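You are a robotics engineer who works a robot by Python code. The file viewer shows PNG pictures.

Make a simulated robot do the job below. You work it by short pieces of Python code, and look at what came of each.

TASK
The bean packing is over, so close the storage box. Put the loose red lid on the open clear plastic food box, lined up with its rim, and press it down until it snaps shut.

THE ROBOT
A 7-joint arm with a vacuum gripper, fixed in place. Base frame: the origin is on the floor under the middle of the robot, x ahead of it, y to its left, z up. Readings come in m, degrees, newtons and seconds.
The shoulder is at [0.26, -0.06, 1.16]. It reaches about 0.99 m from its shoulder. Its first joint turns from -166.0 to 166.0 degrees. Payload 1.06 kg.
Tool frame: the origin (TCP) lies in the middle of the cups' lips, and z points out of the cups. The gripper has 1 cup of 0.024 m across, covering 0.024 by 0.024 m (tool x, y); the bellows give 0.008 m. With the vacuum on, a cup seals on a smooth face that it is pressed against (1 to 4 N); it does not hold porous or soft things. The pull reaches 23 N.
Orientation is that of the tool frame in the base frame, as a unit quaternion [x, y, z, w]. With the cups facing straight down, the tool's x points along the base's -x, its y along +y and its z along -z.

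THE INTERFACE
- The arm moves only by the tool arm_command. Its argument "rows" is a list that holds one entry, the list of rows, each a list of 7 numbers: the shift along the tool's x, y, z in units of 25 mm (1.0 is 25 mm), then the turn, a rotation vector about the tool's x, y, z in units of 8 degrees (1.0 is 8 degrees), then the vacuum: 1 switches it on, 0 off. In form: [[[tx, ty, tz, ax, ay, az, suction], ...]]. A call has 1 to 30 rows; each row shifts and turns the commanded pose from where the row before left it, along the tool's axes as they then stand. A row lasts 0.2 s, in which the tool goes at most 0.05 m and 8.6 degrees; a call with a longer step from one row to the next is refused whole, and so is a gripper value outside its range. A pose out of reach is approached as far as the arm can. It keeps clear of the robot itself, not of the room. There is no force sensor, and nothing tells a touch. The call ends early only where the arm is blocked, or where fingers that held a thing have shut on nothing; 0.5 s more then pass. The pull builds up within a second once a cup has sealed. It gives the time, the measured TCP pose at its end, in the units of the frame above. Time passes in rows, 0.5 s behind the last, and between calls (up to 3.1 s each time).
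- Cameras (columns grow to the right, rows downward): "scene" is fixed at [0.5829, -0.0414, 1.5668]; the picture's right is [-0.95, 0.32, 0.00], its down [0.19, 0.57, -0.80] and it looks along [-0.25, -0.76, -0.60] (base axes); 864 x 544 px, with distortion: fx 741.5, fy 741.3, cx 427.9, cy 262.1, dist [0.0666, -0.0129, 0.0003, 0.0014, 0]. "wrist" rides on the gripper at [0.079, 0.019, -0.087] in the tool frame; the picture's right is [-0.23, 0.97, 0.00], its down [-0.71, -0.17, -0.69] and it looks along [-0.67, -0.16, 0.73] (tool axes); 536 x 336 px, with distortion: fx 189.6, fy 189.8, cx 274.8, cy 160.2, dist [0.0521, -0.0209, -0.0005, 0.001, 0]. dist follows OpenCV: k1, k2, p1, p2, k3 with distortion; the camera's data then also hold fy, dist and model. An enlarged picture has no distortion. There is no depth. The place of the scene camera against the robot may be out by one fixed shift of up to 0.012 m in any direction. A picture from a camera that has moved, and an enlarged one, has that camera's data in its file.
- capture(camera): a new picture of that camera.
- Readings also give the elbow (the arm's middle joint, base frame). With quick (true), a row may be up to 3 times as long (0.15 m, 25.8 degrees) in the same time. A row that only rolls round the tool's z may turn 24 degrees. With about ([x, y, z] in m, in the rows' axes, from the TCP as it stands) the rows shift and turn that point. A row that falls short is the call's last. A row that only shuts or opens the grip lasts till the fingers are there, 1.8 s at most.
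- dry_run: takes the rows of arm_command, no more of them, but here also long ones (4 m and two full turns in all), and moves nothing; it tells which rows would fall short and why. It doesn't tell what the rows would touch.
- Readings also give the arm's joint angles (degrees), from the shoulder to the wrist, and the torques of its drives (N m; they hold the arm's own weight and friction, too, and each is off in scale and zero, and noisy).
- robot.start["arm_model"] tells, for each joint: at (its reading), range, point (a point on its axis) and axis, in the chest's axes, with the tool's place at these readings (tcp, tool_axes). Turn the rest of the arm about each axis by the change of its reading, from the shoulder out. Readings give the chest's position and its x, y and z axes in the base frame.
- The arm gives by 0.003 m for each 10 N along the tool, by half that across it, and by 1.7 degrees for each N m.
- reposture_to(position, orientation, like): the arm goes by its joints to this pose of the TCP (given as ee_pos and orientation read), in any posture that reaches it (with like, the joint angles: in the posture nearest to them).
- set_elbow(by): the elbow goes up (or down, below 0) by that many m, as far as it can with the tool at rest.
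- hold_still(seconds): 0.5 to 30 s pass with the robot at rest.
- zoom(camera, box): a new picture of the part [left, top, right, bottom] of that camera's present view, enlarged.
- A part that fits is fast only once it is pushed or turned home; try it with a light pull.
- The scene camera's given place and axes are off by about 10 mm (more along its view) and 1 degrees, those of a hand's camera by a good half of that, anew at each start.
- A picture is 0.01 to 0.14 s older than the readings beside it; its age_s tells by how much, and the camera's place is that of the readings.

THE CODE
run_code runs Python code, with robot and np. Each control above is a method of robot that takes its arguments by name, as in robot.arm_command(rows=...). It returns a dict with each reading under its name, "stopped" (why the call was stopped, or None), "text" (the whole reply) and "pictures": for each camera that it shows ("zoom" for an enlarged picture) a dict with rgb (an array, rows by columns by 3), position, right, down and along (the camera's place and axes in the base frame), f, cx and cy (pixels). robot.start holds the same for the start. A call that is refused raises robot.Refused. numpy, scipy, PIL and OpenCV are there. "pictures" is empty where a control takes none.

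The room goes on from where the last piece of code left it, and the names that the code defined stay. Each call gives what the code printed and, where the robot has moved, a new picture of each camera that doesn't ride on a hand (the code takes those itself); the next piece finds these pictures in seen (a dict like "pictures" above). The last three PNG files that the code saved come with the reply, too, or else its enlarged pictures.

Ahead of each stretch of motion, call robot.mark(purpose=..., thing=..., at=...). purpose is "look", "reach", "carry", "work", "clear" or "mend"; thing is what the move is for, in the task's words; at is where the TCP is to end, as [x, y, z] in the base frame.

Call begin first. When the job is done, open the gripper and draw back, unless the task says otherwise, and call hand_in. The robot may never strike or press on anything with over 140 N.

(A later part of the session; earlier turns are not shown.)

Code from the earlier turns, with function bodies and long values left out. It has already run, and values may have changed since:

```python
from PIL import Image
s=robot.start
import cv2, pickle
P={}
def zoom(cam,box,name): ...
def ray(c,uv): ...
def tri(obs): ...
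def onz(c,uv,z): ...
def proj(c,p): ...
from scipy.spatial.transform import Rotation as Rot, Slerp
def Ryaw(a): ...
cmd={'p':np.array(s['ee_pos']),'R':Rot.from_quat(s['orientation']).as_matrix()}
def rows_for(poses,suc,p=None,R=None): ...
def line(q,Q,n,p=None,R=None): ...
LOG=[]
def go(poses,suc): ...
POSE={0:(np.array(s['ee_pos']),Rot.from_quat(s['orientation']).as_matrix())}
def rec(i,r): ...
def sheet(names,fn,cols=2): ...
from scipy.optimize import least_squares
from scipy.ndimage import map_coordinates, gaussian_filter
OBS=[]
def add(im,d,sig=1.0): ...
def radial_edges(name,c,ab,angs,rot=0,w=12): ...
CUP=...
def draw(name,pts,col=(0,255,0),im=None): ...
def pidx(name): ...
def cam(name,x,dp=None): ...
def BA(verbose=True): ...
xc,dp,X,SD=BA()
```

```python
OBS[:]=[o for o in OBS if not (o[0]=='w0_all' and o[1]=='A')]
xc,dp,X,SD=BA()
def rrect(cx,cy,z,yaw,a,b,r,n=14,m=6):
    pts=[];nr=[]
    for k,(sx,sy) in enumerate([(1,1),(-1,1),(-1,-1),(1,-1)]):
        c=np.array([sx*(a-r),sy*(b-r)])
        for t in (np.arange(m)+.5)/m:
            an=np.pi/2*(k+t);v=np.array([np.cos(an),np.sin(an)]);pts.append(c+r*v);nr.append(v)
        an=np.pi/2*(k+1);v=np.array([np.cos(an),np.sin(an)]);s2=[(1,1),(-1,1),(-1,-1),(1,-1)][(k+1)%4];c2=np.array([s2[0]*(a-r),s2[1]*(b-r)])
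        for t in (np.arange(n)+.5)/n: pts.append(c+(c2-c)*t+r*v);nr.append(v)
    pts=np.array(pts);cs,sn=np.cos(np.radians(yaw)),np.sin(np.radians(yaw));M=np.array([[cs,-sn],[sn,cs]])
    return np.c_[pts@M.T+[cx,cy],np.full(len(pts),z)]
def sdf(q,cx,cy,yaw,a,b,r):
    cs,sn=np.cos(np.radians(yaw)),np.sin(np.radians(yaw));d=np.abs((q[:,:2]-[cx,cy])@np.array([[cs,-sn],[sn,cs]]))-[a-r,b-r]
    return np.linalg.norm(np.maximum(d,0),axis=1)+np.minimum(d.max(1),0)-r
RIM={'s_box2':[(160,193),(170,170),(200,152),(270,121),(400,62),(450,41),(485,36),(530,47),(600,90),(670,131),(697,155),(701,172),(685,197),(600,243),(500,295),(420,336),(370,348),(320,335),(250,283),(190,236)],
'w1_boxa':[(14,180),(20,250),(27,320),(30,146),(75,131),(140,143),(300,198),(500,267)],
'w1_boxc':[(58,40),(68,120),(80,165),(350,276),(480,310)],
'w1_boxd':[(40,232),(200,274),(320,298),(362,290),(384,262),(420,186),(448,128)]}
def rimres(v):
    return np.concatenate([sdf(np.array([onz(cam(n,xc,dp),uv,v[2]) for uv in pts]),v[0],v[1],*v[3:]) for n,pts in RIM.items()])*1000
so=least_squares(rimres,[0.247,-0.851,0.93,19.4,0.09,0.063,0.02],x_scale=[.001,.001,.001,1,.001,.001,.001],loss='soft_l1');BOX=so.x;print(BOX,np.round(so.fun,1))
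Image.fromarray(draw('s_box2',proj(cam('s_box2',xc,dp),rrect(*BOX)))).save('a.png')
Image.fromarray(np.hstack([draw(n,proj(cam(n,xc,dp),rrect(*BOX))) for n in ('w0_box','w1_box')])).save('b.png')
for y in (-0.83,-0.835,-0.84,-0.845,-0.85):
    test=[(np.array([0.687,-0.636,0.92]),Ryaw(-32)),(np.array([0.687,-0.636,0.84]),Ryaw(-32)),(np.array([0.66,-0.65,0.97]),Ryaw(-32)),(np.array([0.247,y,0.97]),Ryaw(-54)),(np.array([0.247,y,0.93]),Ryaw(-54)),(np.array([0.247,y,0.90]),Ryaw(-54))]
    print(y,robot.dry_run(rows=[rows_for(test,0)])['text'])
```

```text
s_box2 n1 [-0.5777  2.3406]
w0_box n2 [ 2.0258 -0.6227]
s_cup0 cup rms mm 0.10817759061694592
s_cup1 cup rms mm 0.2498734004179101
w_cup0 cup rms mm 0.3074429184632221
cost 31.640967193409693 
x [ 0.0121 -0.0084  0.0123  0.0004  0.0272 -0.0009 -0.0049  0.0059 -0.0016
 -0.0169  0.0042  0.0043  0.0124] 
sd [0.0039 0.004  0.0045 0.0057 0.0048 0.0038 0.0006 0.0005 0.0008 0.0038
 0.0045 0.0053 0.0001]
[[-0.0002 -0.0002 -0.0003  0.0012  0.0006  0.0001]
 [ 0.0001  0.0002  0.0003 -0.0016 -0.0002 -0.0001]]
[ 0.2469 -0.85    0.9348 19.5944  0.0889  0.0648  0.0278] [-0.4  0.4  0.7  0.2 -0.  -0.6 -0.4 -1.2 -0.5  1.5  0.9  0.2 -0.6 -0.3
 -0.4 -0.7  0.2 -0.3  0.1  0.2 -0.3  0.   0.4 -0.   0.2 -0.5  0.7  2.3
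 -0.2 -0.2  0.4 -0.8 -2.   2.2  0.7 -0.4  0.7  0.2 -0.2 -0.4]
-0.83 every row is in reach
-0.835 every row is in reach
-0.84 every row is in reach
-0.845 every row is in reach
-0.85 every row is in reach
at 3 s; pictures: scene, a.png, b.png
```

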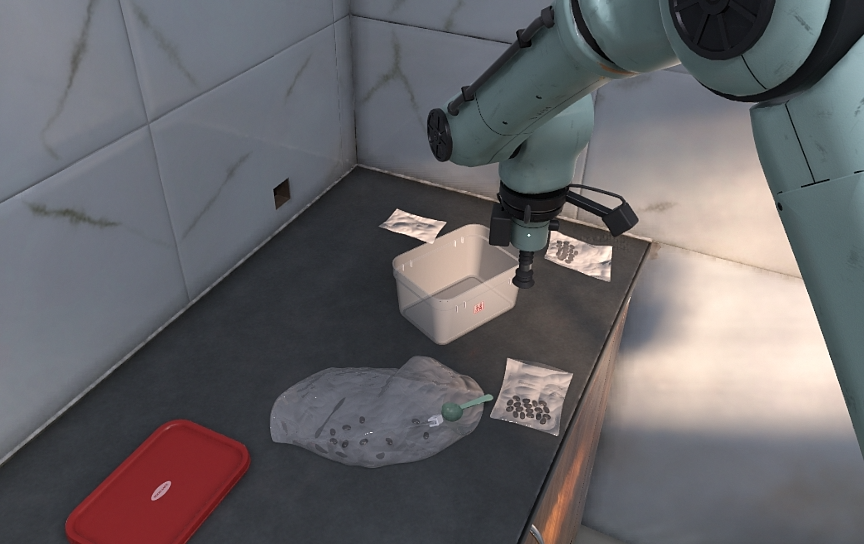

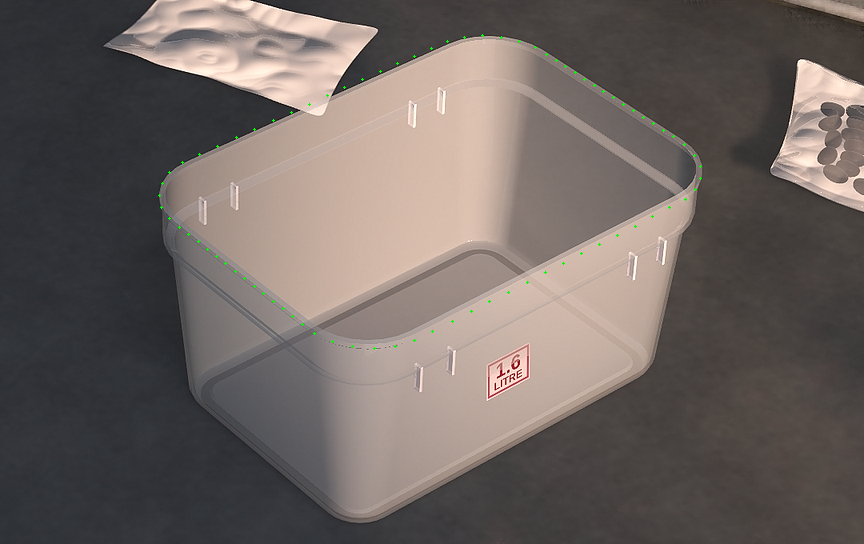

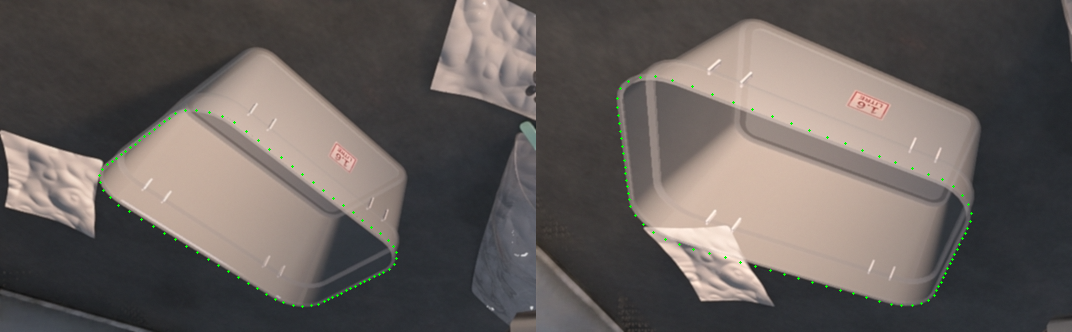

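```python
print(X['L'])
robot.mark(purpose='reach',thing='red lid',at=[0.688,-0.639,0.848])
r=go(line([0.688,-0.639,0.91],Ryaw(-32),16),0)
rec(2,r)
w=robot.capture(camera='wrist')['pictures']['wrist'];P['w2']=w
Image.fromarray(w['rgb']).save('w2.png')
P['s_full']=s['pictures']['scene']
u=proj(cam('s_full',xc),r['ee_pos'])[0];print(u)
zoom('scene',[u[0]-72,u[1]-65,u[0]+72,u[1]+25],'s_cup2')
```

```text
[ 0.6914 -0.6495  0.8515]
t: 6.7
ee_pos: [0.6878, -0.6366, 0.9129]
orientation: [0.275, 0.961, -0.002, 0.0]
joint angles: [46.8, 66.0, -2.6, 59.4, 2.7, 54.6, -17.5]
joint torques: [1.76, -31.36, -0.09, -7.14, -0.61, 0.06, -0.13]
elbow: [0.5291, -0.3482, 1.2902]
joints allow a turn about the tool's z of: [210.0, -180.0]
chest position: [0.2604, -0.0012, 1.16]
chest axes: [[1.0, 0.0, -0.0012], [0.0, 1.0, 0.0013], [0.0012, -0.0013, 1.0]]
stopped None cmd [ 0.688 -0.639  0.91 ] rot err [-0.2204  0.0632  0.062 ]
[154.2157 463.8279]
s_cup2 4495.2 2072.9 -812.3 (544, 864, 3)
at 7 s; pictures: scene, w2.png, s_cup2.png
```

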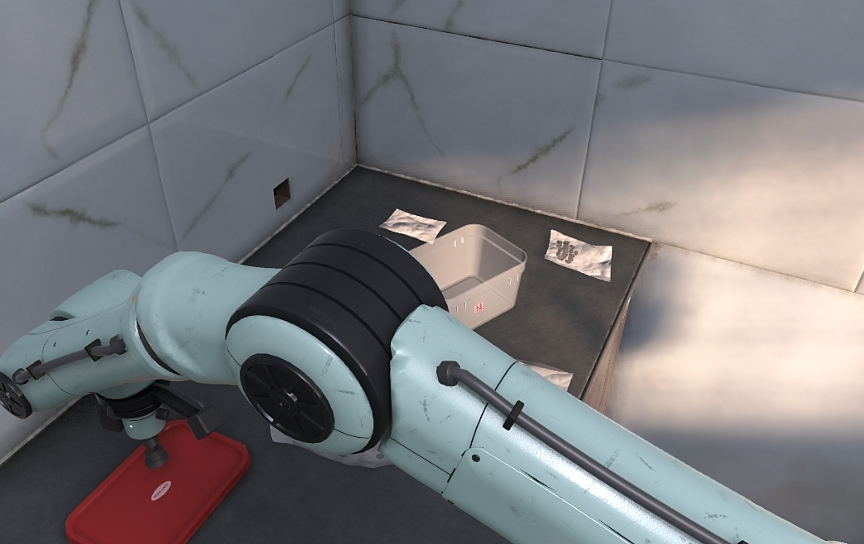

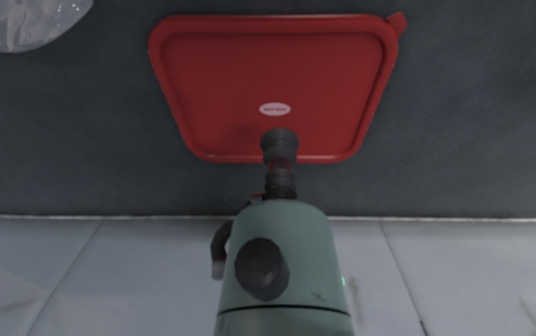

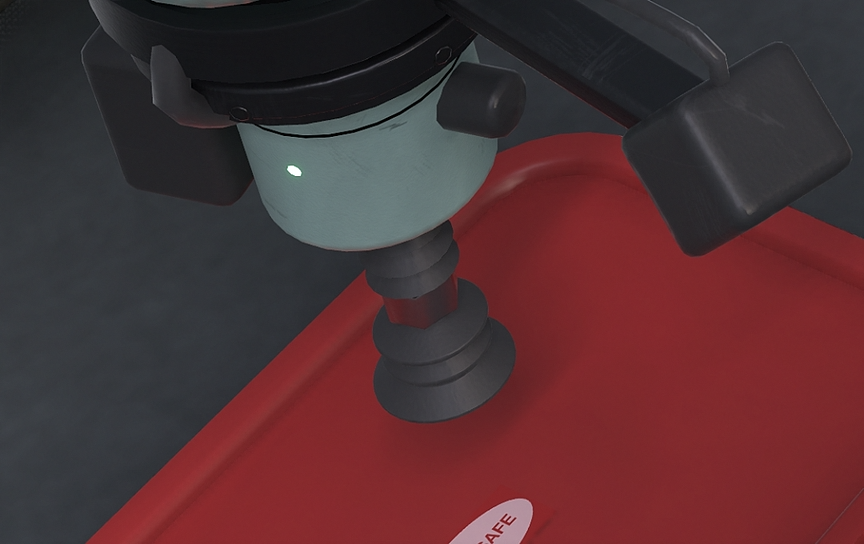

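```python
zoom('wrist',[135,0,420,176],'w2_lid')
zoom('wrist',[230,95,320,151],'w2_lab')
zoom('wrist',[0,0,100,62],'w2_bag')
zoom('scene',[90,440,234,530],'s_lab2')
sheet(['w2_lid','w2_lab','w2_bag'],'a.png')
Image.fromarray(cv2.resize(P['w2_lid']['rgb'],None,fx=2,fy=2,interpolation=cv2.INTER_CUBIC)).save('b.png')
am=s['arm_model']
def fk(q,chest=np.array([0.2606,-0.0015,1.159])):
    Rm=np.eye(3);t=np.zeros(3)
    for i in range(7):
        ax=np.array(am['axis'][i]);ax=ax/np.linalg.norm(ax);p=np.array(am['point'][i]);Ri=Rot.from_rotvec(ax*np.radians(q[i]-am['at'][i])).as_matrix()
        t=t+Rm@(p-Ri@p);Rm=Rm@Ri
    A=np.array(s['chest axes']).T
    return chest+A@(Rm@np.array(am['tcp'])+t),A@Rm@np.array(am['tool_axes']).T
for l in [s]+LOG: print(fk(l['joint angles'])[0],l['ee_pos'])
```

```text
w2_lid 364.4 263.5 300.4 (332, 536, 3)
w2_lab 1132.9 267.0 386.4 (332, 536, 3)
w2_bag 874.7 1319.0 767.9 (332, 536, 3)
s_lab2 4507.7 2027.3 -1065.5 (544, 864, 3)
[ 0.058  -0.5542  1.1583] [0.0592, -0.5553, 1.1574]
[ 0.2679 -0.6183  1.0727] [0.2695, -0.6201, 1.072]
[ 0.6865 -0.6368  0.9139] [0.6878, -0.6366, 0.9129]
at 7 s; pictures: s_lab2.png, a.png, b.png
```

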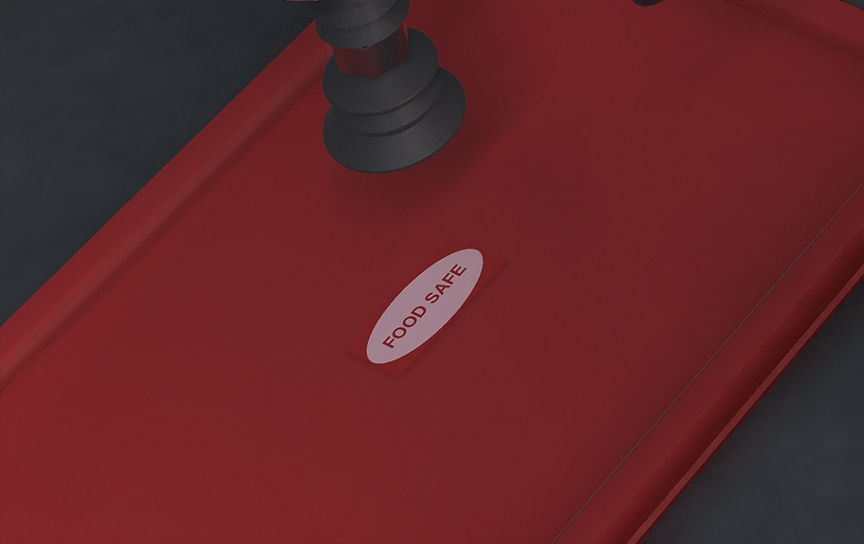

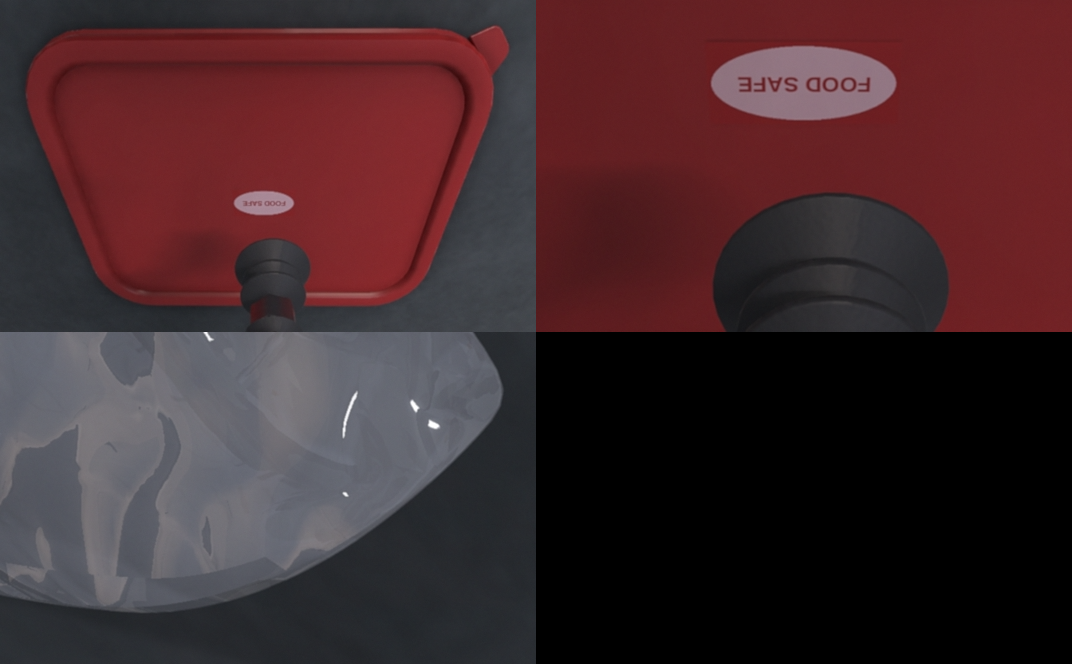

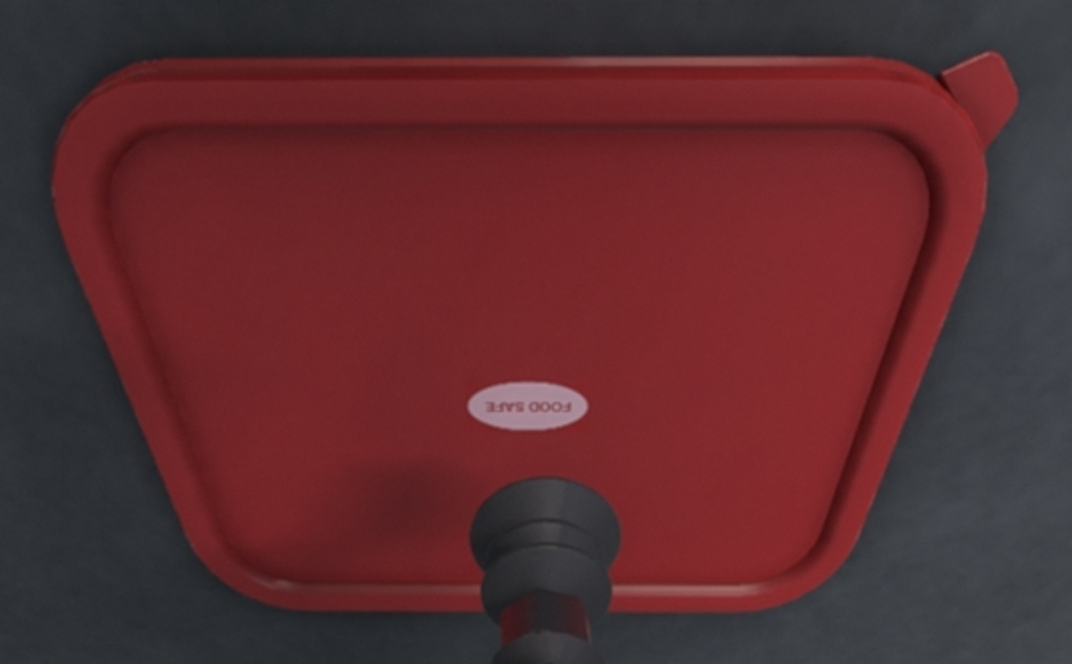

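```python
add('s_lab2',dict(L=(425,306),LF=(388.5,343),LE=(461,268.5)),1.0)
add('w2_lab',dict(L=(267.5,84),LF=(333.5,84.5),LE=(201.5,84)),1.0)
CUP[2]=('w2_lab',2,radial_edges('w2_lab',(295,285),(118,91),np.arange(170,375,15),0,8))
CUP.append(('s_cup2',2,radial_edges('s_cup2',(444,369),(73,50),np.arange(-30,205,15),-20,8)))
Image.fromarray(draw('s_cup2',CUP[3][2])).save('a.png')
xc,dp,X,SD=BA()
for k in ('L','LF','LE','b1','b7','p1','A','n1','f4'): print(k,X[k],SD[k])
so=least_squares(rimres,BOX,x_scale=[.001,.001,.001,1,.001,.001,.001],loss='soft_l1');BOX=so.x;print('BOX',BOX,np.mean([X[k] for k in 'n1 n2 n3 n4 f1 f2 f3 f4'.split()],0))
def redcontour(name,step=6):
    a=P[name]['rgb'].astype(float);m=gaussian_filter(a[...,0]-a[...,1],0.7)
    mk=((m>30)&(a[...,0]>1.45*a[...,1])).astype(np.uint8)
    cs,_=cv2.findContours(mk,cv2.RETR_EXTERNAL,cv2.CHAIN_APPROX_NONE);c=max(cs,key=cv2.contourArea)[:,0].astype(float)
    h,w_=mk.shape;c=c[(c[:,0]>2)&(c[:,1]>2)&(c[:,0]<w_-3)&(c[:,1]<h-3)]
    return c[::step]
from scipy.spatial import ConvexHull
def hulld(uv,pts):
    e=ConvexHull(uv).equations;return (pts@e[:,:2].T+e[:,2]).max(1)
def lidpts(v):
    cx,cy,z,yaw,a,b,r,h,fl=v
    return np.vstack([rrect(cx,cy,z,yaw,a,b,r,2,16),rrect(cx,cy,z-h,yaw,a+fl,b+fl,r+fl,2,16)])
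LC={n:redcontour(n) for n in ('s_lid','w1_lid','w2_lid')}
def lres(v):
    return np.concatenate([hulld(proj(cam(n,xc,dp),lidpts(v)),c)+0.5 for n,c in LC.items()])
v0=[*X['L'][:2],0.855,44,0.092,0.068,0.028,0.012,0.002]
for loss in ('soft_l1','cauchy'):
    so=least_squares(lres,v0,x_scale=[.001,.001,.001,1,.001,.001,.001,.001,.001],loss=loss);v0=so.x
LID=so.x;print('LID',LID,np.median(abs(so.fun)))
Image.fromarray(np.hstack([draw(n,proj(cam(n,xc,dp),lidpts(LID))) for n in ('w1_lid','w2_lid')])).save('b.png')
Image.fromarray(draw('s_lid',proj(cam('s_lid',xc,dp),lidpts(LID)))).save('c.png')
```

```text
w0_box n2 [ 1.7269 -0.7076]
s_cup0 cup rms mm 0.10860283789631503
s_cup1 cup rms mm 0.24966131528350077
w2_lab cup rms mm 0.14410093814087505
s_cup2 cup rms mm 0.21471020767715907
cost 26.589207371420773 
x [ 0.0114  0.0003  0.0111  0.0056  0.0215 -0.0069 -0.0036  0.0079 -0.0022
 -0.0112  0.0026 -0.0038  0.0125] 
sd [0.0027 0.0031 0.0032 0.0051 0.0032 0.0015 0.0004 0.0004 0.0007 0.0028
 0.0028 0.0045 0.0001]
[[-0.0005 -0.0003  0.0002  0.0014  0.0005 -0.0002]
 [ 0.0007  0.0005 -0.0006 -0.0034 -0.0012  0.0006]
 [-0.0002 -0.0002  0.0003  0.0012  0.0014 -0.0002]]
L [ 0.694  -0.6477  0.8471] [0.0008 0.0009 0.0011]
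LF [ 0.7008 -0.6401  0.8483] [0.0008 0.0009 0.0011]
LE [ 0.6871 -0.6554  0.8459] [0.0008 0.001  0.0012]
b1 [ 0.3823 -0.6549  0.8438] [0.0006 0.0011 0.0011]
b7 [ 0.4774 -0.6479  0.844 ] [0.0006 0.0011 0.0011]
p1 [ 0.2423 -0.6502  0.8442] [0.0007 0.0012 0.001 ]
A [ 0.0163 -0.9069  0.8581] [0.0036 0.0062 0.006 ]
n1 [ 0.1724 -0.8138  0.9112] [0.0009 0.0014 0.0017]
f4 [ 0.3244 -0.8888  0.9116] [0.0009 0.0013 0.0019]
BOX [ 0.2487 -0.8522  0.9341 20.3287  0.0899  0.0655  0.0286] [ 0.2484 -0.8514  0.9113]
LID [ 0.6924 -0.6485  0.8518 44.7772  0.0915  0.0657  0.0274  0.0099  0.0016] 0.3663661157562501
at 7 s; pictures: a.png, b.png, c.png
```

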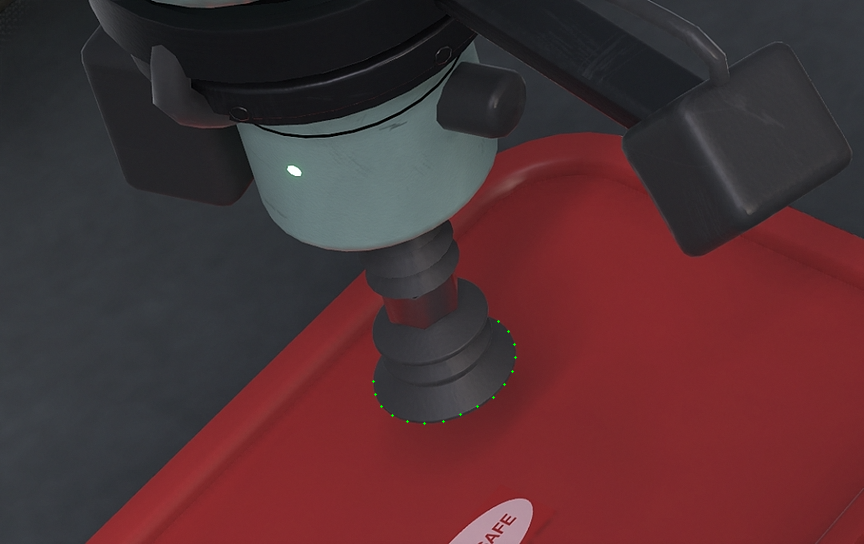

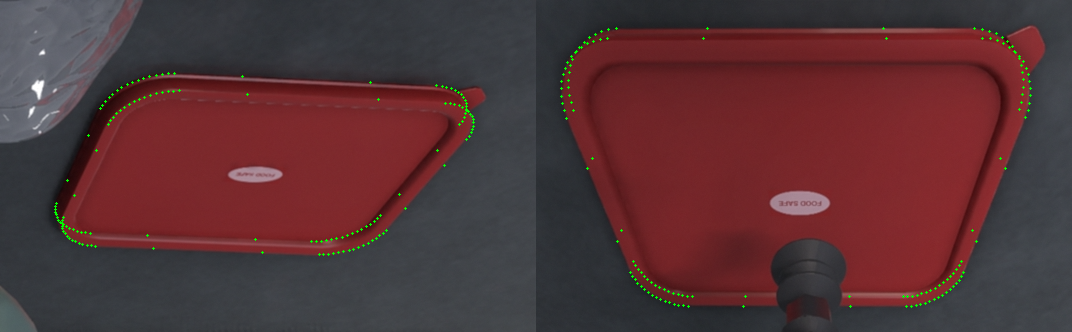

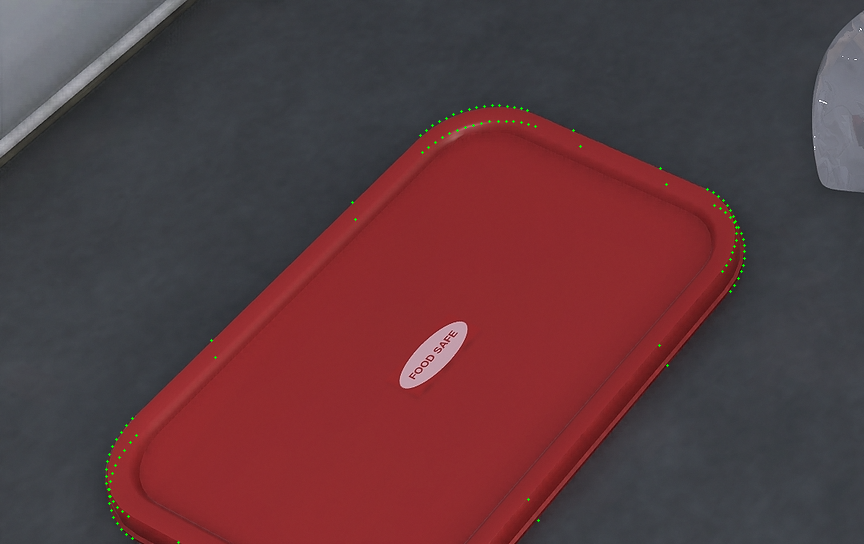

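```python
OBS[:]=[o for o in OBS if o[1] not in('LF','LE')]
cmd['p']=np.array(r['ee_pos'])
robot.mark(purpose='reach',thing='red lid',at=[0.6877,-0.6366,0.843])
ps=line([0.6877,-0.6366,0.843],Ryaw(-32),7);ps+=[ps[-1]]
r=go(ps,[0,0,0,0,1,1,1,1])
rec(3,r)
w=robot.capture(camera='wrist')['pictures']['wrist'];P['w3']=w
zoom('wrist',[220,100,340,175],'w3_lab')
sheet(['w3','w3_lab'],'a.png')
zoom('scene',[90,440,234,530],'s_lab3')
```

```text
t: 8.3
ee_pos: [0.6878, -0.6386, 0.8443]
orientation: [0.275, 0.961, -0.002, -0.001]
joint angles: [47.1, 72.9, -2.0, 56.0, 2.3, 51.1, -17.3]
joint torques: [1.81, -12.66, 1.98, 1.31, 0.79, -0.33, -0.09]
elbow: [0.5384, -0.3604, 1.2425]
joints allow a turn about the tool's z of: [210.0, -180.0]
chest position: [0.2602, -0.0008, 1.1586]
chest axes: [[1.0, 0.0, -0.0007], [0.0, 1.0, 0.0004], [0.0007, -0.0004, 1.0]]
stopped None cmd [ 0.6877 -0.6366  0.843 ] rot err [-0.1888  0.1734  0.062 ]
w3_lab 842.9 245.3 266.1 (332, 536, 3)
Traceback (most recent call last):
  File "code16", line 10, in <module>
    sheet(['w3','w3_lab'],'a.png')
    ~~~~~^^^^^^^^^^^^^^^^^^^^^^^^^
  File "code10", line 5, in sheet
    Image.fromarray(np.vstack([np.hstack(ims[i:i+cols]) for i in range(0,len(ims),cols)])).save(fn)
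                               ~~~~~~~~~^^^^^^^^^^^^^^^
ValueError: all the input array dimensions except for the concatenation axis must match exactly, but along dimension 0, the array at index 0 has size 336 and the array at index 1 has size 332
at 8 s; pictures: scene, w3_lab.png
```

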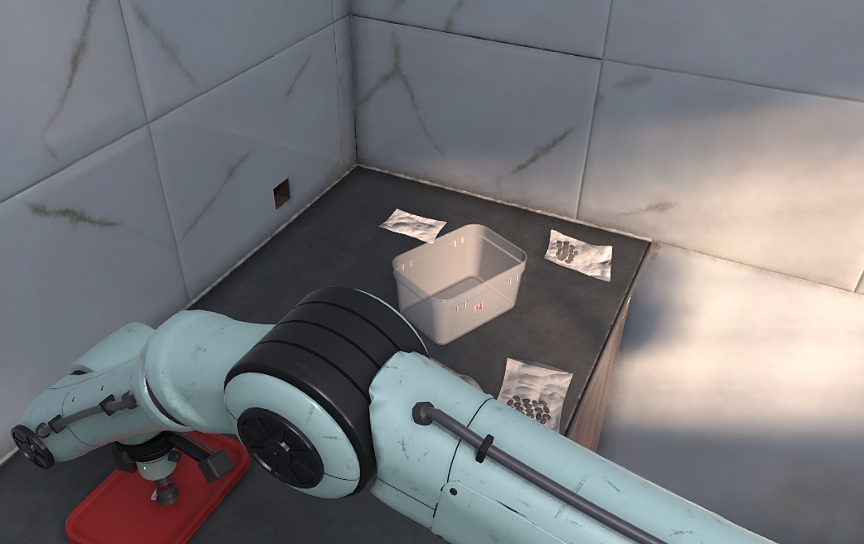

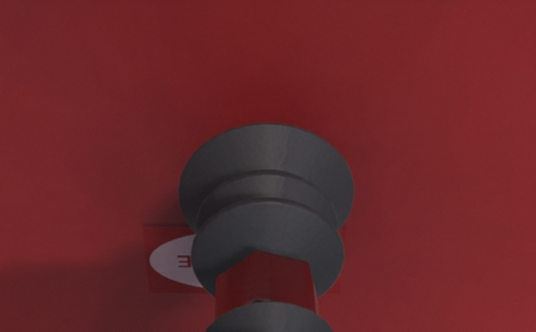

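```python
zoom('scene',[90,440,234,530],'s_lab3')
cmd['p']=np.array([0.6879,-0.639,0.8401])
robot.mark(purpose='carry',thing='red lid',at=[0.248,-0.840,0.935])
def bez(ctrl,Q,n,r0=0.0,r1=1.0):
    from math import comb
    ctrl=np.array([cmd['p']]+[np.array(c,float) for c in ctrl]);m=len(ctrl)-1
    t=np.linspace(0,1,400);B=sum(comb(m,k)*np.outer(t**k*(1-t)**(m-k),ctrl[k]) for k in range(m+1))
    L=np.r_[0,np.cumsum(np.linalg.norm(np.diff(B,axis=0),axis=1))];L/=L[-1]
    sl=Slerp([0,1],Rot.from_matrix([cmd['R'],Q]));out=[]
    for i in range(1,n+1):
        u=i/n;u=u*u*(3-2*u)
        out.append((np.array([np.interp(u,L,B[:,k]) for k in range(3)]),sl(np.clip((u-r0)/(r1-r0),0,1)).as_matrix()))
    return out
r=go(bez([[0.688,-0.639,0.905],[0.655,-0.652,0.935]],Ryaw(-34),7,0.3),1)
rec(4,r)
w=robot.capture(camera='wrist')['pictures']['wrist'];P['w4']=w
Image.fromarray(np.hstack([P['w3']['rgb'],P['w4']['rgb']])).save('a.png')
zoom('wrist',[220,100,340,175],'w4_lab')
```

```text
s_lab3 4507.7 2027.3 -1065.5 (544, 864, 3)
t: 10.2
ee_pos: [0.6548, -0.6508, 0.9367]
orientation: [0.291, 0.957, -0.001, -0.001]
joint angles: [49.2, 62.8, -3.1, 62.3, 3.2, 55.0, -18.7]
joint torques: [1.17, -15.01, 1.33, -0.39, 0.52, 0.06, -0.04]
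elbow: [0.5085, -0.3513, 1.3117]
joints allow a turn about the tool's z of: [210.0, -190.0]
chest position: [0.2604, -0.0012, 1.1585]
chest axes: [[1.0, 0.0001, -0.0008], [-0.0001, 1.0, 0.0007], [0.0008, -0.0007, 1.0]]
stopped None cmd [ 0.655 -0.652  0.935] rot err [-0.0761  0.143   0.1736]
w4_lab 842.9 245.3 266.1 (332, 536, 3)
at 10 s; pictures: scene, s_lab3.png, a.png, w4_lab.png
```

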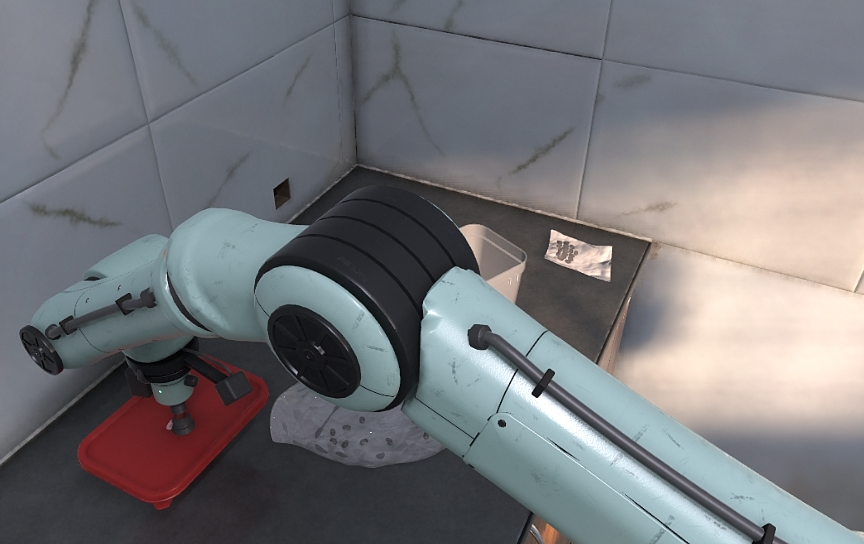

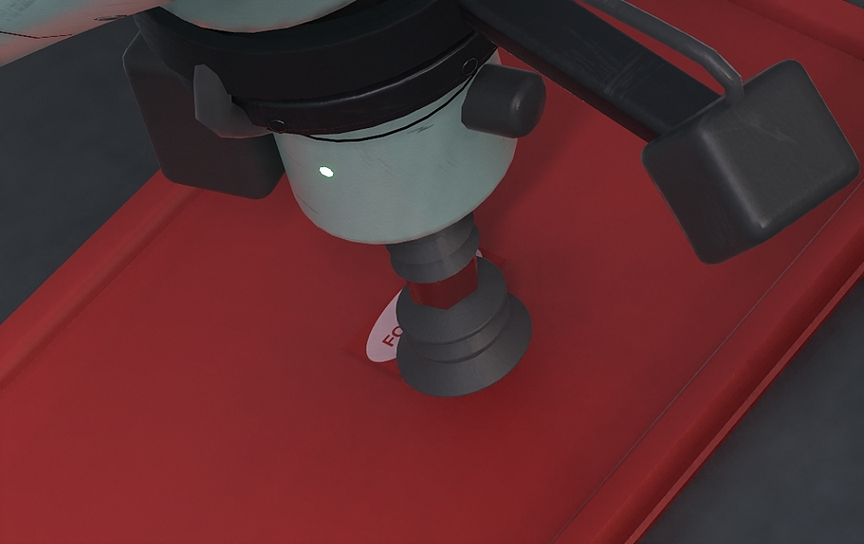

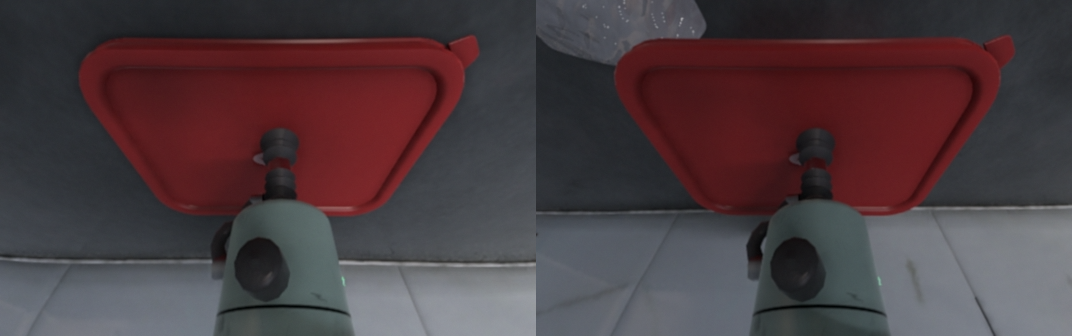

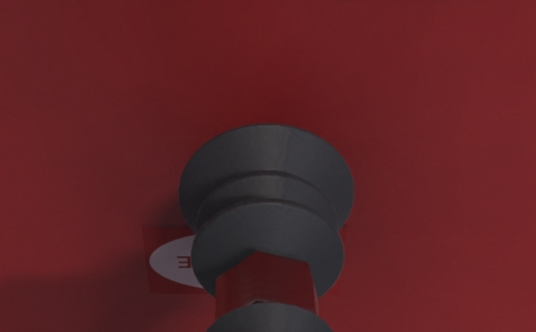

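```python
zoom('scene',[60,345,290,520],'s_lid4')
zoom('wrist',[70,20,290,225],'w4_l')
zoom('wrist',[270,20,490,225],'w4_r')
CUP.append(('s_lab3',3,radial_edges('s_lab3',(464,345),(69,49),np.arange(-30,205,15),-20,8)))
xc,dp,X,SD=BA()
for k in ('L','b1','b7','p1','A','n1','f4'): print(k,X[k],SD[k])
so=least_squares(rimres,BOX,x_scale=[.001,.001,.001,1,.001,.001,.001],loss='soft_l1');BOX=so.x;print('BOX',BOX,np.mean([X[k] for k in 'n1 n2 n3 n4 f1 f2 f3 f4'.split()],0))
d=X['n4']+X['n3']+X['f4']+X['f3']-X['n1']-X['n2']-X['f1']-X['f2'];print('rib yaw',np.degrees(np.arctan2(d[1],d[0])))
so=least_squares(lres,LID,x_scale=[.001,.001,.001,1,.001,.001,.001,.001,.001],loss='cauchy');LID=so.x;print('LID',LID,np.median(abs(so.fun)))
LM=lidpts([0,0,0,0,*LID[4:]])
def lidw(v): return LM@Rot.from_euler('zyx',[v[3],v[5],v[4]],degrees=True).as_matrix().T+v[:3]
def fitlid(names,v0,fix=False):
    C={n:(cam(n,xc,dp),redcontour(n,4)) for n in names}
    def f(v): return np.concatenate([hulld(proj(c,lidw(v)),e)+0.5 for c,e in C.values()]+[np.array(v[4:])*(100 if fix else 0.01)])
    for fs in (8,3,1):
        so=least_squares(f,v0,x_scale=[.001]*3+[1]*3,loss='cauchy',f_scale=fs);v0=so.x
    print(names,so.x,np.median(abs(so.fun)));return so.x
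p4,R4=POSE[4]
v0=np.r_[p4+[0.005,-0.01,0.006],42.8,0,0]
va=fitlid(['w4_l','w4_r'],v0);vb=fitlid(['s_lid4'],v0,True);vc=fitlid(['w4_l','w4_r','s_lid4'],v0)
for v in (va,vb,vc): print(v[:3]-p4, R4.T@(v[:3]-p4))
print('at pick',POSE[3][1].T@(LID[:3]-POSE[3][0]-dp[3,:3]))
Image.fromarray(np.hstack([draw(n,proj(cam(n,xc,dp),lidw(vc))) for n in ('w4_l','w4_r')])).save('b.png')
Image.fromarray(draw('s_lid4',proj(cam('s_lid4',xc,dp),lidw(vc)))).save('c.png')
```

```text
s_lid4 2320.2 1213.6 -255.5 (544, 864, 3)
w4_l 312.4 419.8 225.6 (332, 536, 3)
w4_r 312.4 100.1 225.6 (332, 536, 3)
w0_box n2 [ 1.7309 -0.7154]
s_cup0 cup rms mm 0.11690848915116545
s_cup1 cup rms mm 0.2448432672286284
w2_lab cup rms mm 0.15046282392124635
s_cup2 cup rms mm 0.1931259855669241
s_lab3 cup rms mm 0.07509331238883175
cost 26.30386690488296 
x [ 0.0114 -0.0004  0.0118  0.0042  0.0217 -0.0073 -0.0037  0.008  -0.0022
 -0.0107  0.0034 -0.0029  0.0125] 
sd [0.0026 0.0031 0.003  0.0049 0.0031 0.0013 0.0004 0.0004 0.0007 0.0026
 0.0027 0.0045 0.0001]
[[-0.0005 -0.0003  0.0002  0.0015  0.0005 -0.0003]
 [ 0.0006  0.0005 -0.0007 -0.0031 -0.0007  0.0005]
 [-0.0001  0.      0.0002  0.0009  0.001  -0.0001]
 [ 0.     -0.0002  0.0002  0.      0.     -0.    ]
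 [ 0.      0.     -0.     -0.     -0.     -0.    ]]
L [ 0.6941 -0.6474  0.8469] [0.0006 0.0008 0.001 ]
b1 [ 0.3823 -0.6545  0.8437] [0.0006 0.0011 0.001 ]
b7 [ 0.4773 -0.6475  0.8439] [0.0005 0.001  0.001 ]
p1 [ 0.2423 -0.6498  0.8441] [0.0006 0.0012 0.001 ]
A [ 0.0162 -0.9067  0.8576] [0.0035 0.0061 0.0058]
n1 [ 0.1723 -0.8135  0.9109] [0.0009 0.0014 0.0016]
f4 [ 0.3244 -0.8885  0.9111] [0.0009 0.0013 0.0018]
BOX [ 0.2487 -0.8519  0.9337 20.2974  0.0898  0.0654  0.0286] [ 0.2483 -0.8511  0.9109]
rib yaw 19.798389069665113
LID [ 0.6925 -0.6481  0.8518 44.7432  0.0914  0.0655  0.0272  0.0101  0.0016] 0.39145175182787284
['w4_l', 'w4_r'] [ 0.6597 -0.6626  0.9423 43.0022  0.1911 -0.1135] 0.47804289978435577
['s_lid4'] [ 0.6591 -0.6614  0.9435 42.8187  0.0024  0.1564] 0.6474531876434924
['w4_l', 'w4_r', 's_lid4'] [ 0.6596 -0.6626  0.9422 42.9924  0.1435 -0.1211] 0.8317720566292905
[ 0.0049 -0.0118  0.0056] [-0.0106 -0.0071 -0.0056]
[ 0.0043 -0.0106  0.0068] [-0.0095 -0.0064 -0.0068]
[ 0.0048 -0.0118  0.0055] [-0.0105 -0.0071 -0.0055]
at pick [-0.0089 -0.0055 -0.0073]
at 10 s; pictures: w4_r.png, b.png, c.png
```

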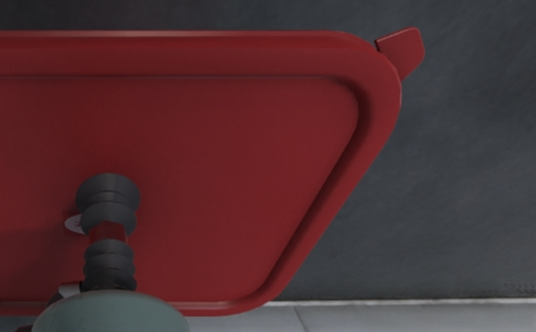

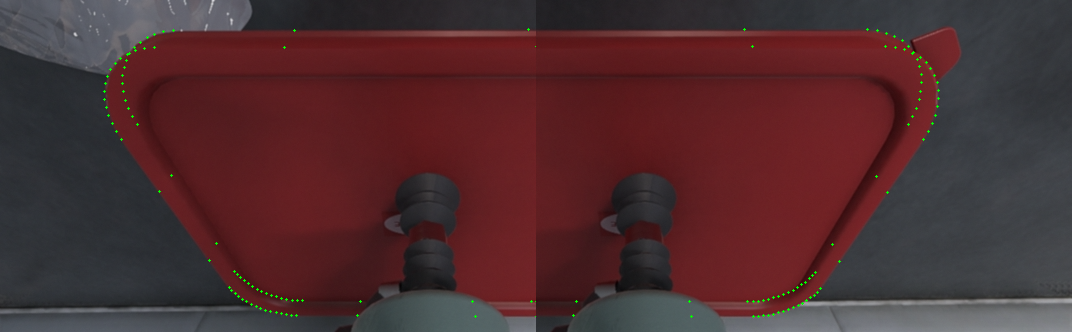

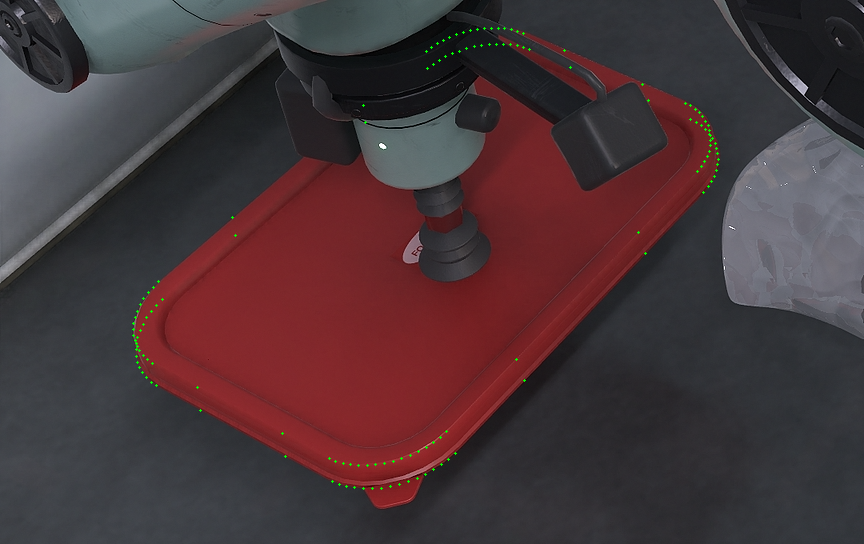

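```python
robot.mark(purpose='carry',thing='red lid',at=[0.2485,-0.8395,0.935])
ps=bez([[0.60,-0.675,0.99],[0.30,-0.815,1.005],[0.2487,-0.840,0.962]],Ryaw(-57),18,0,0.9)
print(robot.dry_run(rows=[rows_for(ps,1)])['text'])
print(np.array([p for p,_ in ps]))
r=go(ps,1)
rec(5,r)
w=robot.capture(camera='wrist')['pictures']['wrist'];P['w5']=w
Image.fromarray(w['rgb']).save('w5.png')
zoom('scene',[380,200,540,350],'s_box5')
```

```text
every row is in reach
[[ 0.6521 -0.6532  0.9377]
 [ 0.6432 -0.6571  0.9441]
 [ 0.6281 -0.6638  0.9519]
 [ 0.6075 -0.673   0.9597]
 [ 0.5822 -0.6845  0.9669]
 [ 0.5532 -0.6978  0.9731]
 [ 0.5215 -0.7124  0.9783]
 [ 0.4879 -0.7279  0.9823]
 [ 0.4534 -0.7439  0.9851]
 [ 0.4188 -0.76    0.9866]
 [ 0.3851 -0.7757  0.9869]
 [ 0.3532 -0.7906  0.9858]
 [ 0.3239 -0.8044  0.9834]
 [ 0.2981 -0.8165  0.9798]
 [ 0.2769 -0.8265  0.975 ]
 [ 0.2612 -0.834   0.9694]
 [ 0.2518 -0.8385  0.9643]
 [ 0.2487 -0.84    0.962 ]]
t: 14.6
ee_pos: [0.2498, -0.8396, 0.9643]
orientation: [0.476, 0.88, -0.001, 0.002]
joint angles: [85.6, 76.1, -1.4, 29.2, 1.6, 74.5, -29.4]
joint torques: [1.35, -16.33, 1.75, -0.13, 0.63, 0.05, -0.07]
elbow: [0.2915, -0.4703, 1.2193]
joints allow a turn about the tool's z of: [200.0, -150.0]
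chest position: [0.261, -0.0023, 1.1592]
chest axes: [[1.0, -0.0001, -0.0006], [0.0001, 1.0, 0.0009], [0.0006, -0.0009, 1.0]]
stopped None cmd [ 0.2487 -0.84    0.962 ] rot err [-0.21   -0.1467  0.1813]
s_box5 2690.7 315.8 225.2 (544, 864, 3)
at 15 s; pictures: scene, w5.png, s_box5.png
```

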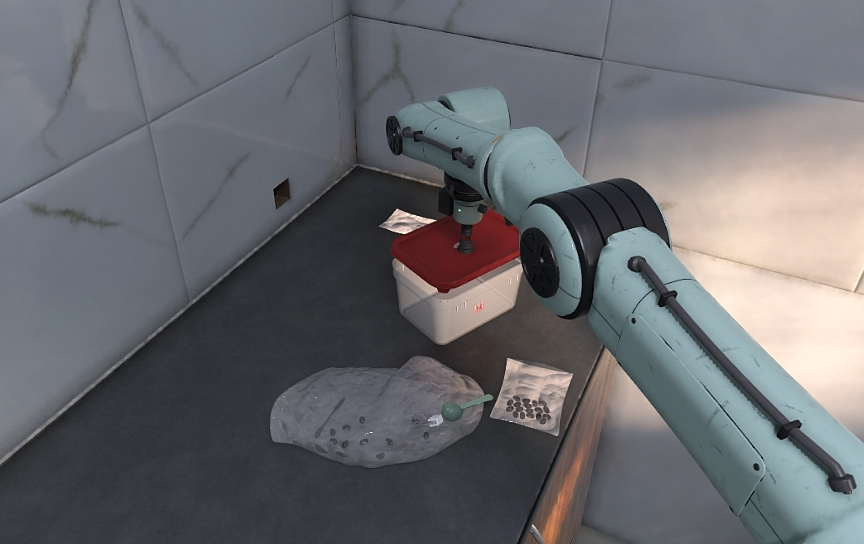

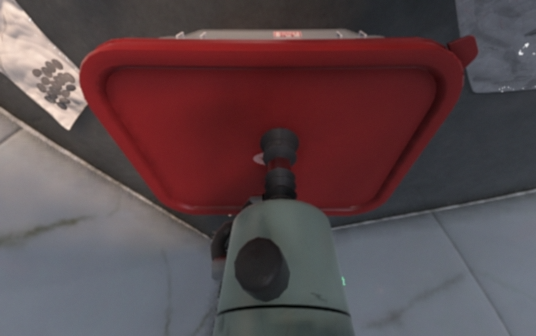

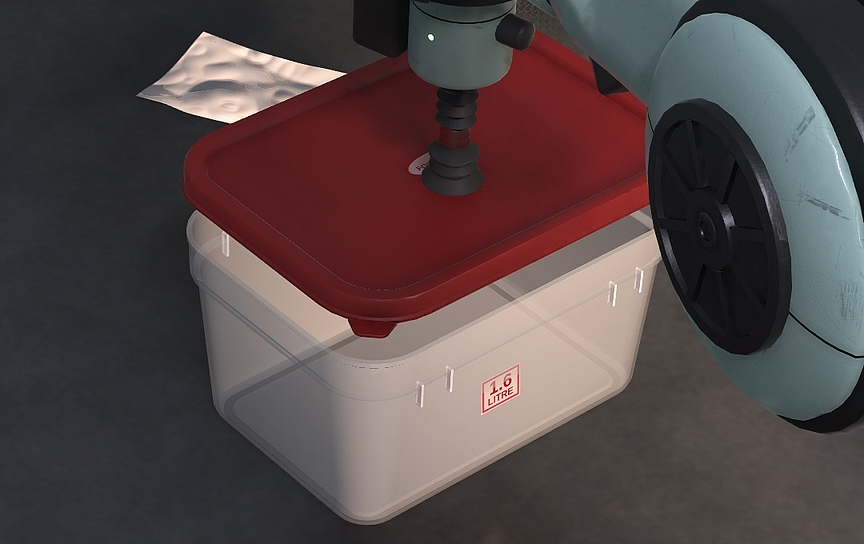

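```python
zoom('wrist',[145,10,235,66],'w5_a')
zoom('wrist',[240,10,330,66],'w5_b')
zoom('wrist',[310,10,400,66],'w5_c')
zoom('wrist',[10,55,100,111],'w5_pk1')
zoom('wrist',[70,20,290,225],'w5_l')
zoom('wrist',[270,20,490,225],'w5_r')
zoom('scene',[385,215,529,305],'s_cup5')
sheet(['w5_a','w5_b','w5_c','w5_pk1'],'a.png')
```

```text
w5_a 1153.3 772.2 889.9 (332, 536, 3)
w5_b 1144.2 207.9 887.2 (332, 536, 3)
w5_c 1149.1 -205.0 886.7 (332, 536, 3)
w5_pk1 1096.8 1518.5 603.5 (332, 536, 3)
w5_l 312.4 419.8 225.6 (332, 536, 3)
w5_r 312.4 100.1 225.6 (332, 536, 3)
s_cup5 4455.0 257.8 284.5 (544, 864, 3)
at 15 s; pictures: w5_r.png, s_cup5.png, a.png
```

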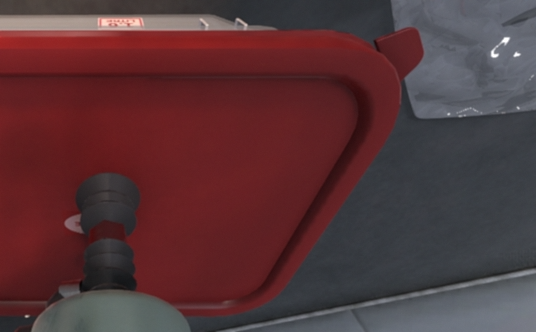

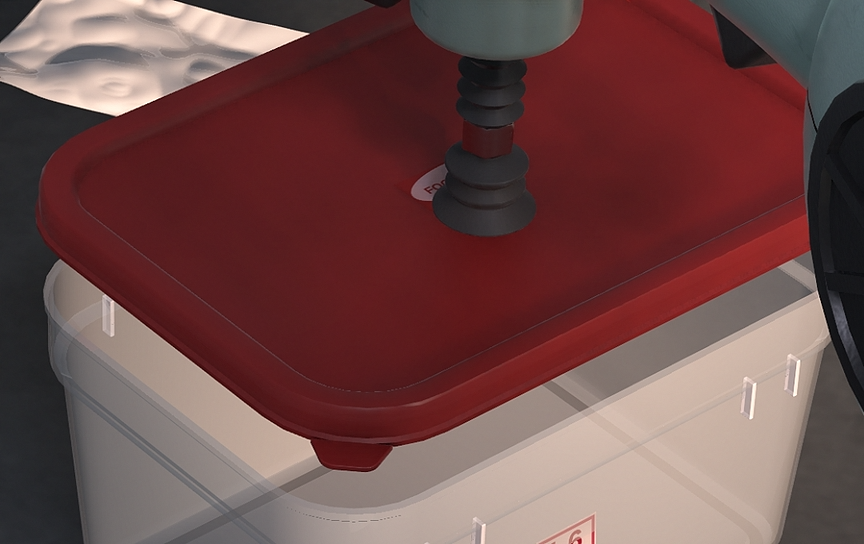

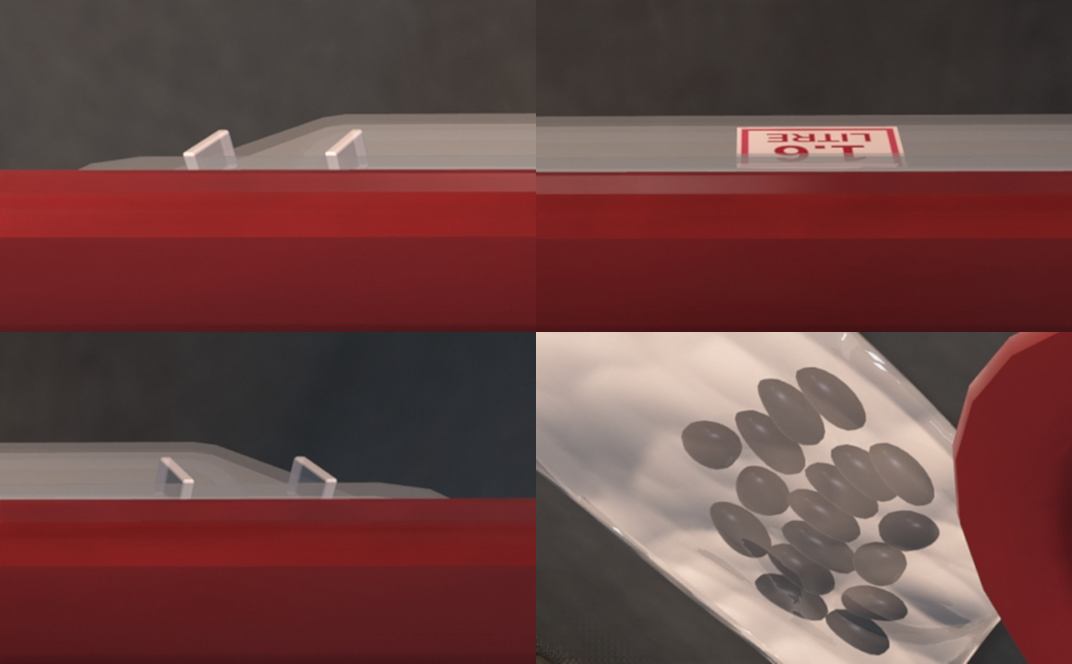

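```python
add('w5_a',dict(n1=(210,151),n2=(346,151)),4);add('w5_c',dict(n3=(175,146),n4=(313,147)),4);add('w5_b',dict(lab=(283,146)),1.5)
add('w5_pk1',dict(A=(175,112),B=(294,66),C=(365,142),D=(321,300),E=(204,197),F=(372,198)),1.5)
CUP.append(('s_cup5',5,radial_edges('s_cup5',(485,205),(53,31),np.arange(-15,200,15),3,6)))
xc,dp,X,SD=BA()
for k in ('L','b1','b7','p1','A','n1','n4','f1','f4','lab'): print(k,X[k],SD[k])
so=least_squares(rimres,BOX,x_scale=[.001,.001,.001,1,.001,.001,.001],loss='soft_l1');BOX=so.x;print('BOX',BOX,np.mean([X[k] for k in 'n1 n2 n3 n4 f1 f2 f3 f4'.split()],0))
d=X['n4']+X['n3']+X['f4']+X['f3']-X['n1']-X['n2']-X['f1']-X['f2'];print('rib yaw',np.degrees(np.arctan2(d[1],d[0])))
so=least_squares(lres,LID,x_scale=[.001,.001,.001,1,.001,.001,.001,.001,.001],loss='cauchy');LID=so.x;print('LID',LID,np.median(abs(so.fun)))
LM=lidpts([0,0,0,0,*LID[4:]])
p5,R5=POSE[5]
v0=np.r_[p5+[0,-0.012,0.006],19.9,0,0]
va=fitlid(['w5_l','w5_r'],v0);vb=fitlid(['s_box5'],v0,True);vc=fitlid(['w5_l','w5_r','s_box5'],v0)
im=draw('s_box5',proj(cam('s_box5',xc,dp),lidw(vc)))
im=draw('s_box5',proj(cam('s_box5',xc,dp),rrect(*BOX)),(0,255,255),im)
Image.fromarray(im).save('c.png')
```

```text
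w0_box n2 [ 2.3543 -0.2048]
s_wall cor [ 0.6444 -4.7764]
w5_c n3 [7.5159 7.0112]
w5_c n4 [7.5641 6.886 ]
s_cup0 cup rms mm 0.11162367662178997
s_cup1 cup rms mm 0.20994942017687707
w2_lab cup rms mm 0.3963234643192745
s_cup2 cup rms mm 0.23187991261240884
s_lab3 cup rms mm 0.08177112792568583
s_cup5 cup rms mm 0.4380733426694476
cost 57.68770345659876 
x [ 0.004   0.0021  0.0113  0.0056  0.0126 -0.0073 -0.0031  0.0079 -0.0005
 -0.0131  0.0008 -0.0075  0.0124] 
sd [0.002  0.0019 0.0018 0.0027 0.0021 0.0012 0.0003 0.0004 0.0006 0.0023
 0.0023 0.0027 0.0001]
[[-0.0004 -0.0011  0.0001  0.0016  0.0028 -0.0003]
 [ 0.0002  0.0001 -0.0004 -0.0019 -0.0016  0.0026]
 [ 0.0001  0.      0.0002  0.0012  0.0017 -0.0001]
 [ 0.0006 -0.0002  0.0003  0.      0.     -0.    ]
 [ 0.     -0.      0.     -0.     -0.      0.    ]
 [-0.0005  0.0015 -0.0003 -0.0035 -0.0002 -0.0017]]
L [ 0.695  -0.6483  0.8462] [0.0006 0.0008 0.0009]
b1 [ 0.3827 -0.656   0.8435] [0.0005 0.0009 0.0009]
b7 [ 0.4777 -0.6488  0.8435] [0.0005 0.0009 0.001 ]
p1 [ 0.2429 -0.6518  0.844 ] [0.0005 0.0008 0.0008]
A [ 0.0094 -0.9245  0.8446] [0.0013 0.0018 0.0019]
n1 [ 0.1738 -0.8146  0.9118] [0.0006 0.001  0.001 ]
n4 [ 0.2836 -0.7751  0.9111] [0.0005 0.0008 0.0008]
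f1 [ 0.2157 -0.9314  0.9105] [0.0007 0.0013 0.0012]
f4 [ 0.326  -0.8905  0.9111] [0.0007 0.0012 0.0011]
lab [ 0.2407 -0.7947  0.8871] [0.0006 0.0008 0.0009]
BOX [ 0.2501 -0.8541  0.9337 20.4879  0.0898  0.0657  0.029 ] [ 0.2498 -0.8528  0.9112]
rib yaw 19.92833331039145
LID [ 0.6936 -0.6497  0.8502 44.9679  0.0918  0.066   0.0278  0.0105  0.0014] 0.35146444748844274
['w5_l', 'w5_r'] [ 0.2483 -0.8502  0.9663 19.814  -0.4266 -0.221 ] 0.5259223236066077
['s_box5'] [ 0.2465 -0.8577  0.9628 20.2857 -0.0011 -0.8661] 0.5840665104116596
['w5_l', 'w5_r', 's_box5'] [ 0.2472 -0.8506  0.9665 20.0019 -0.2508 -0.9168] 2.349685137387695
at 15 s; pictures: c.png
```

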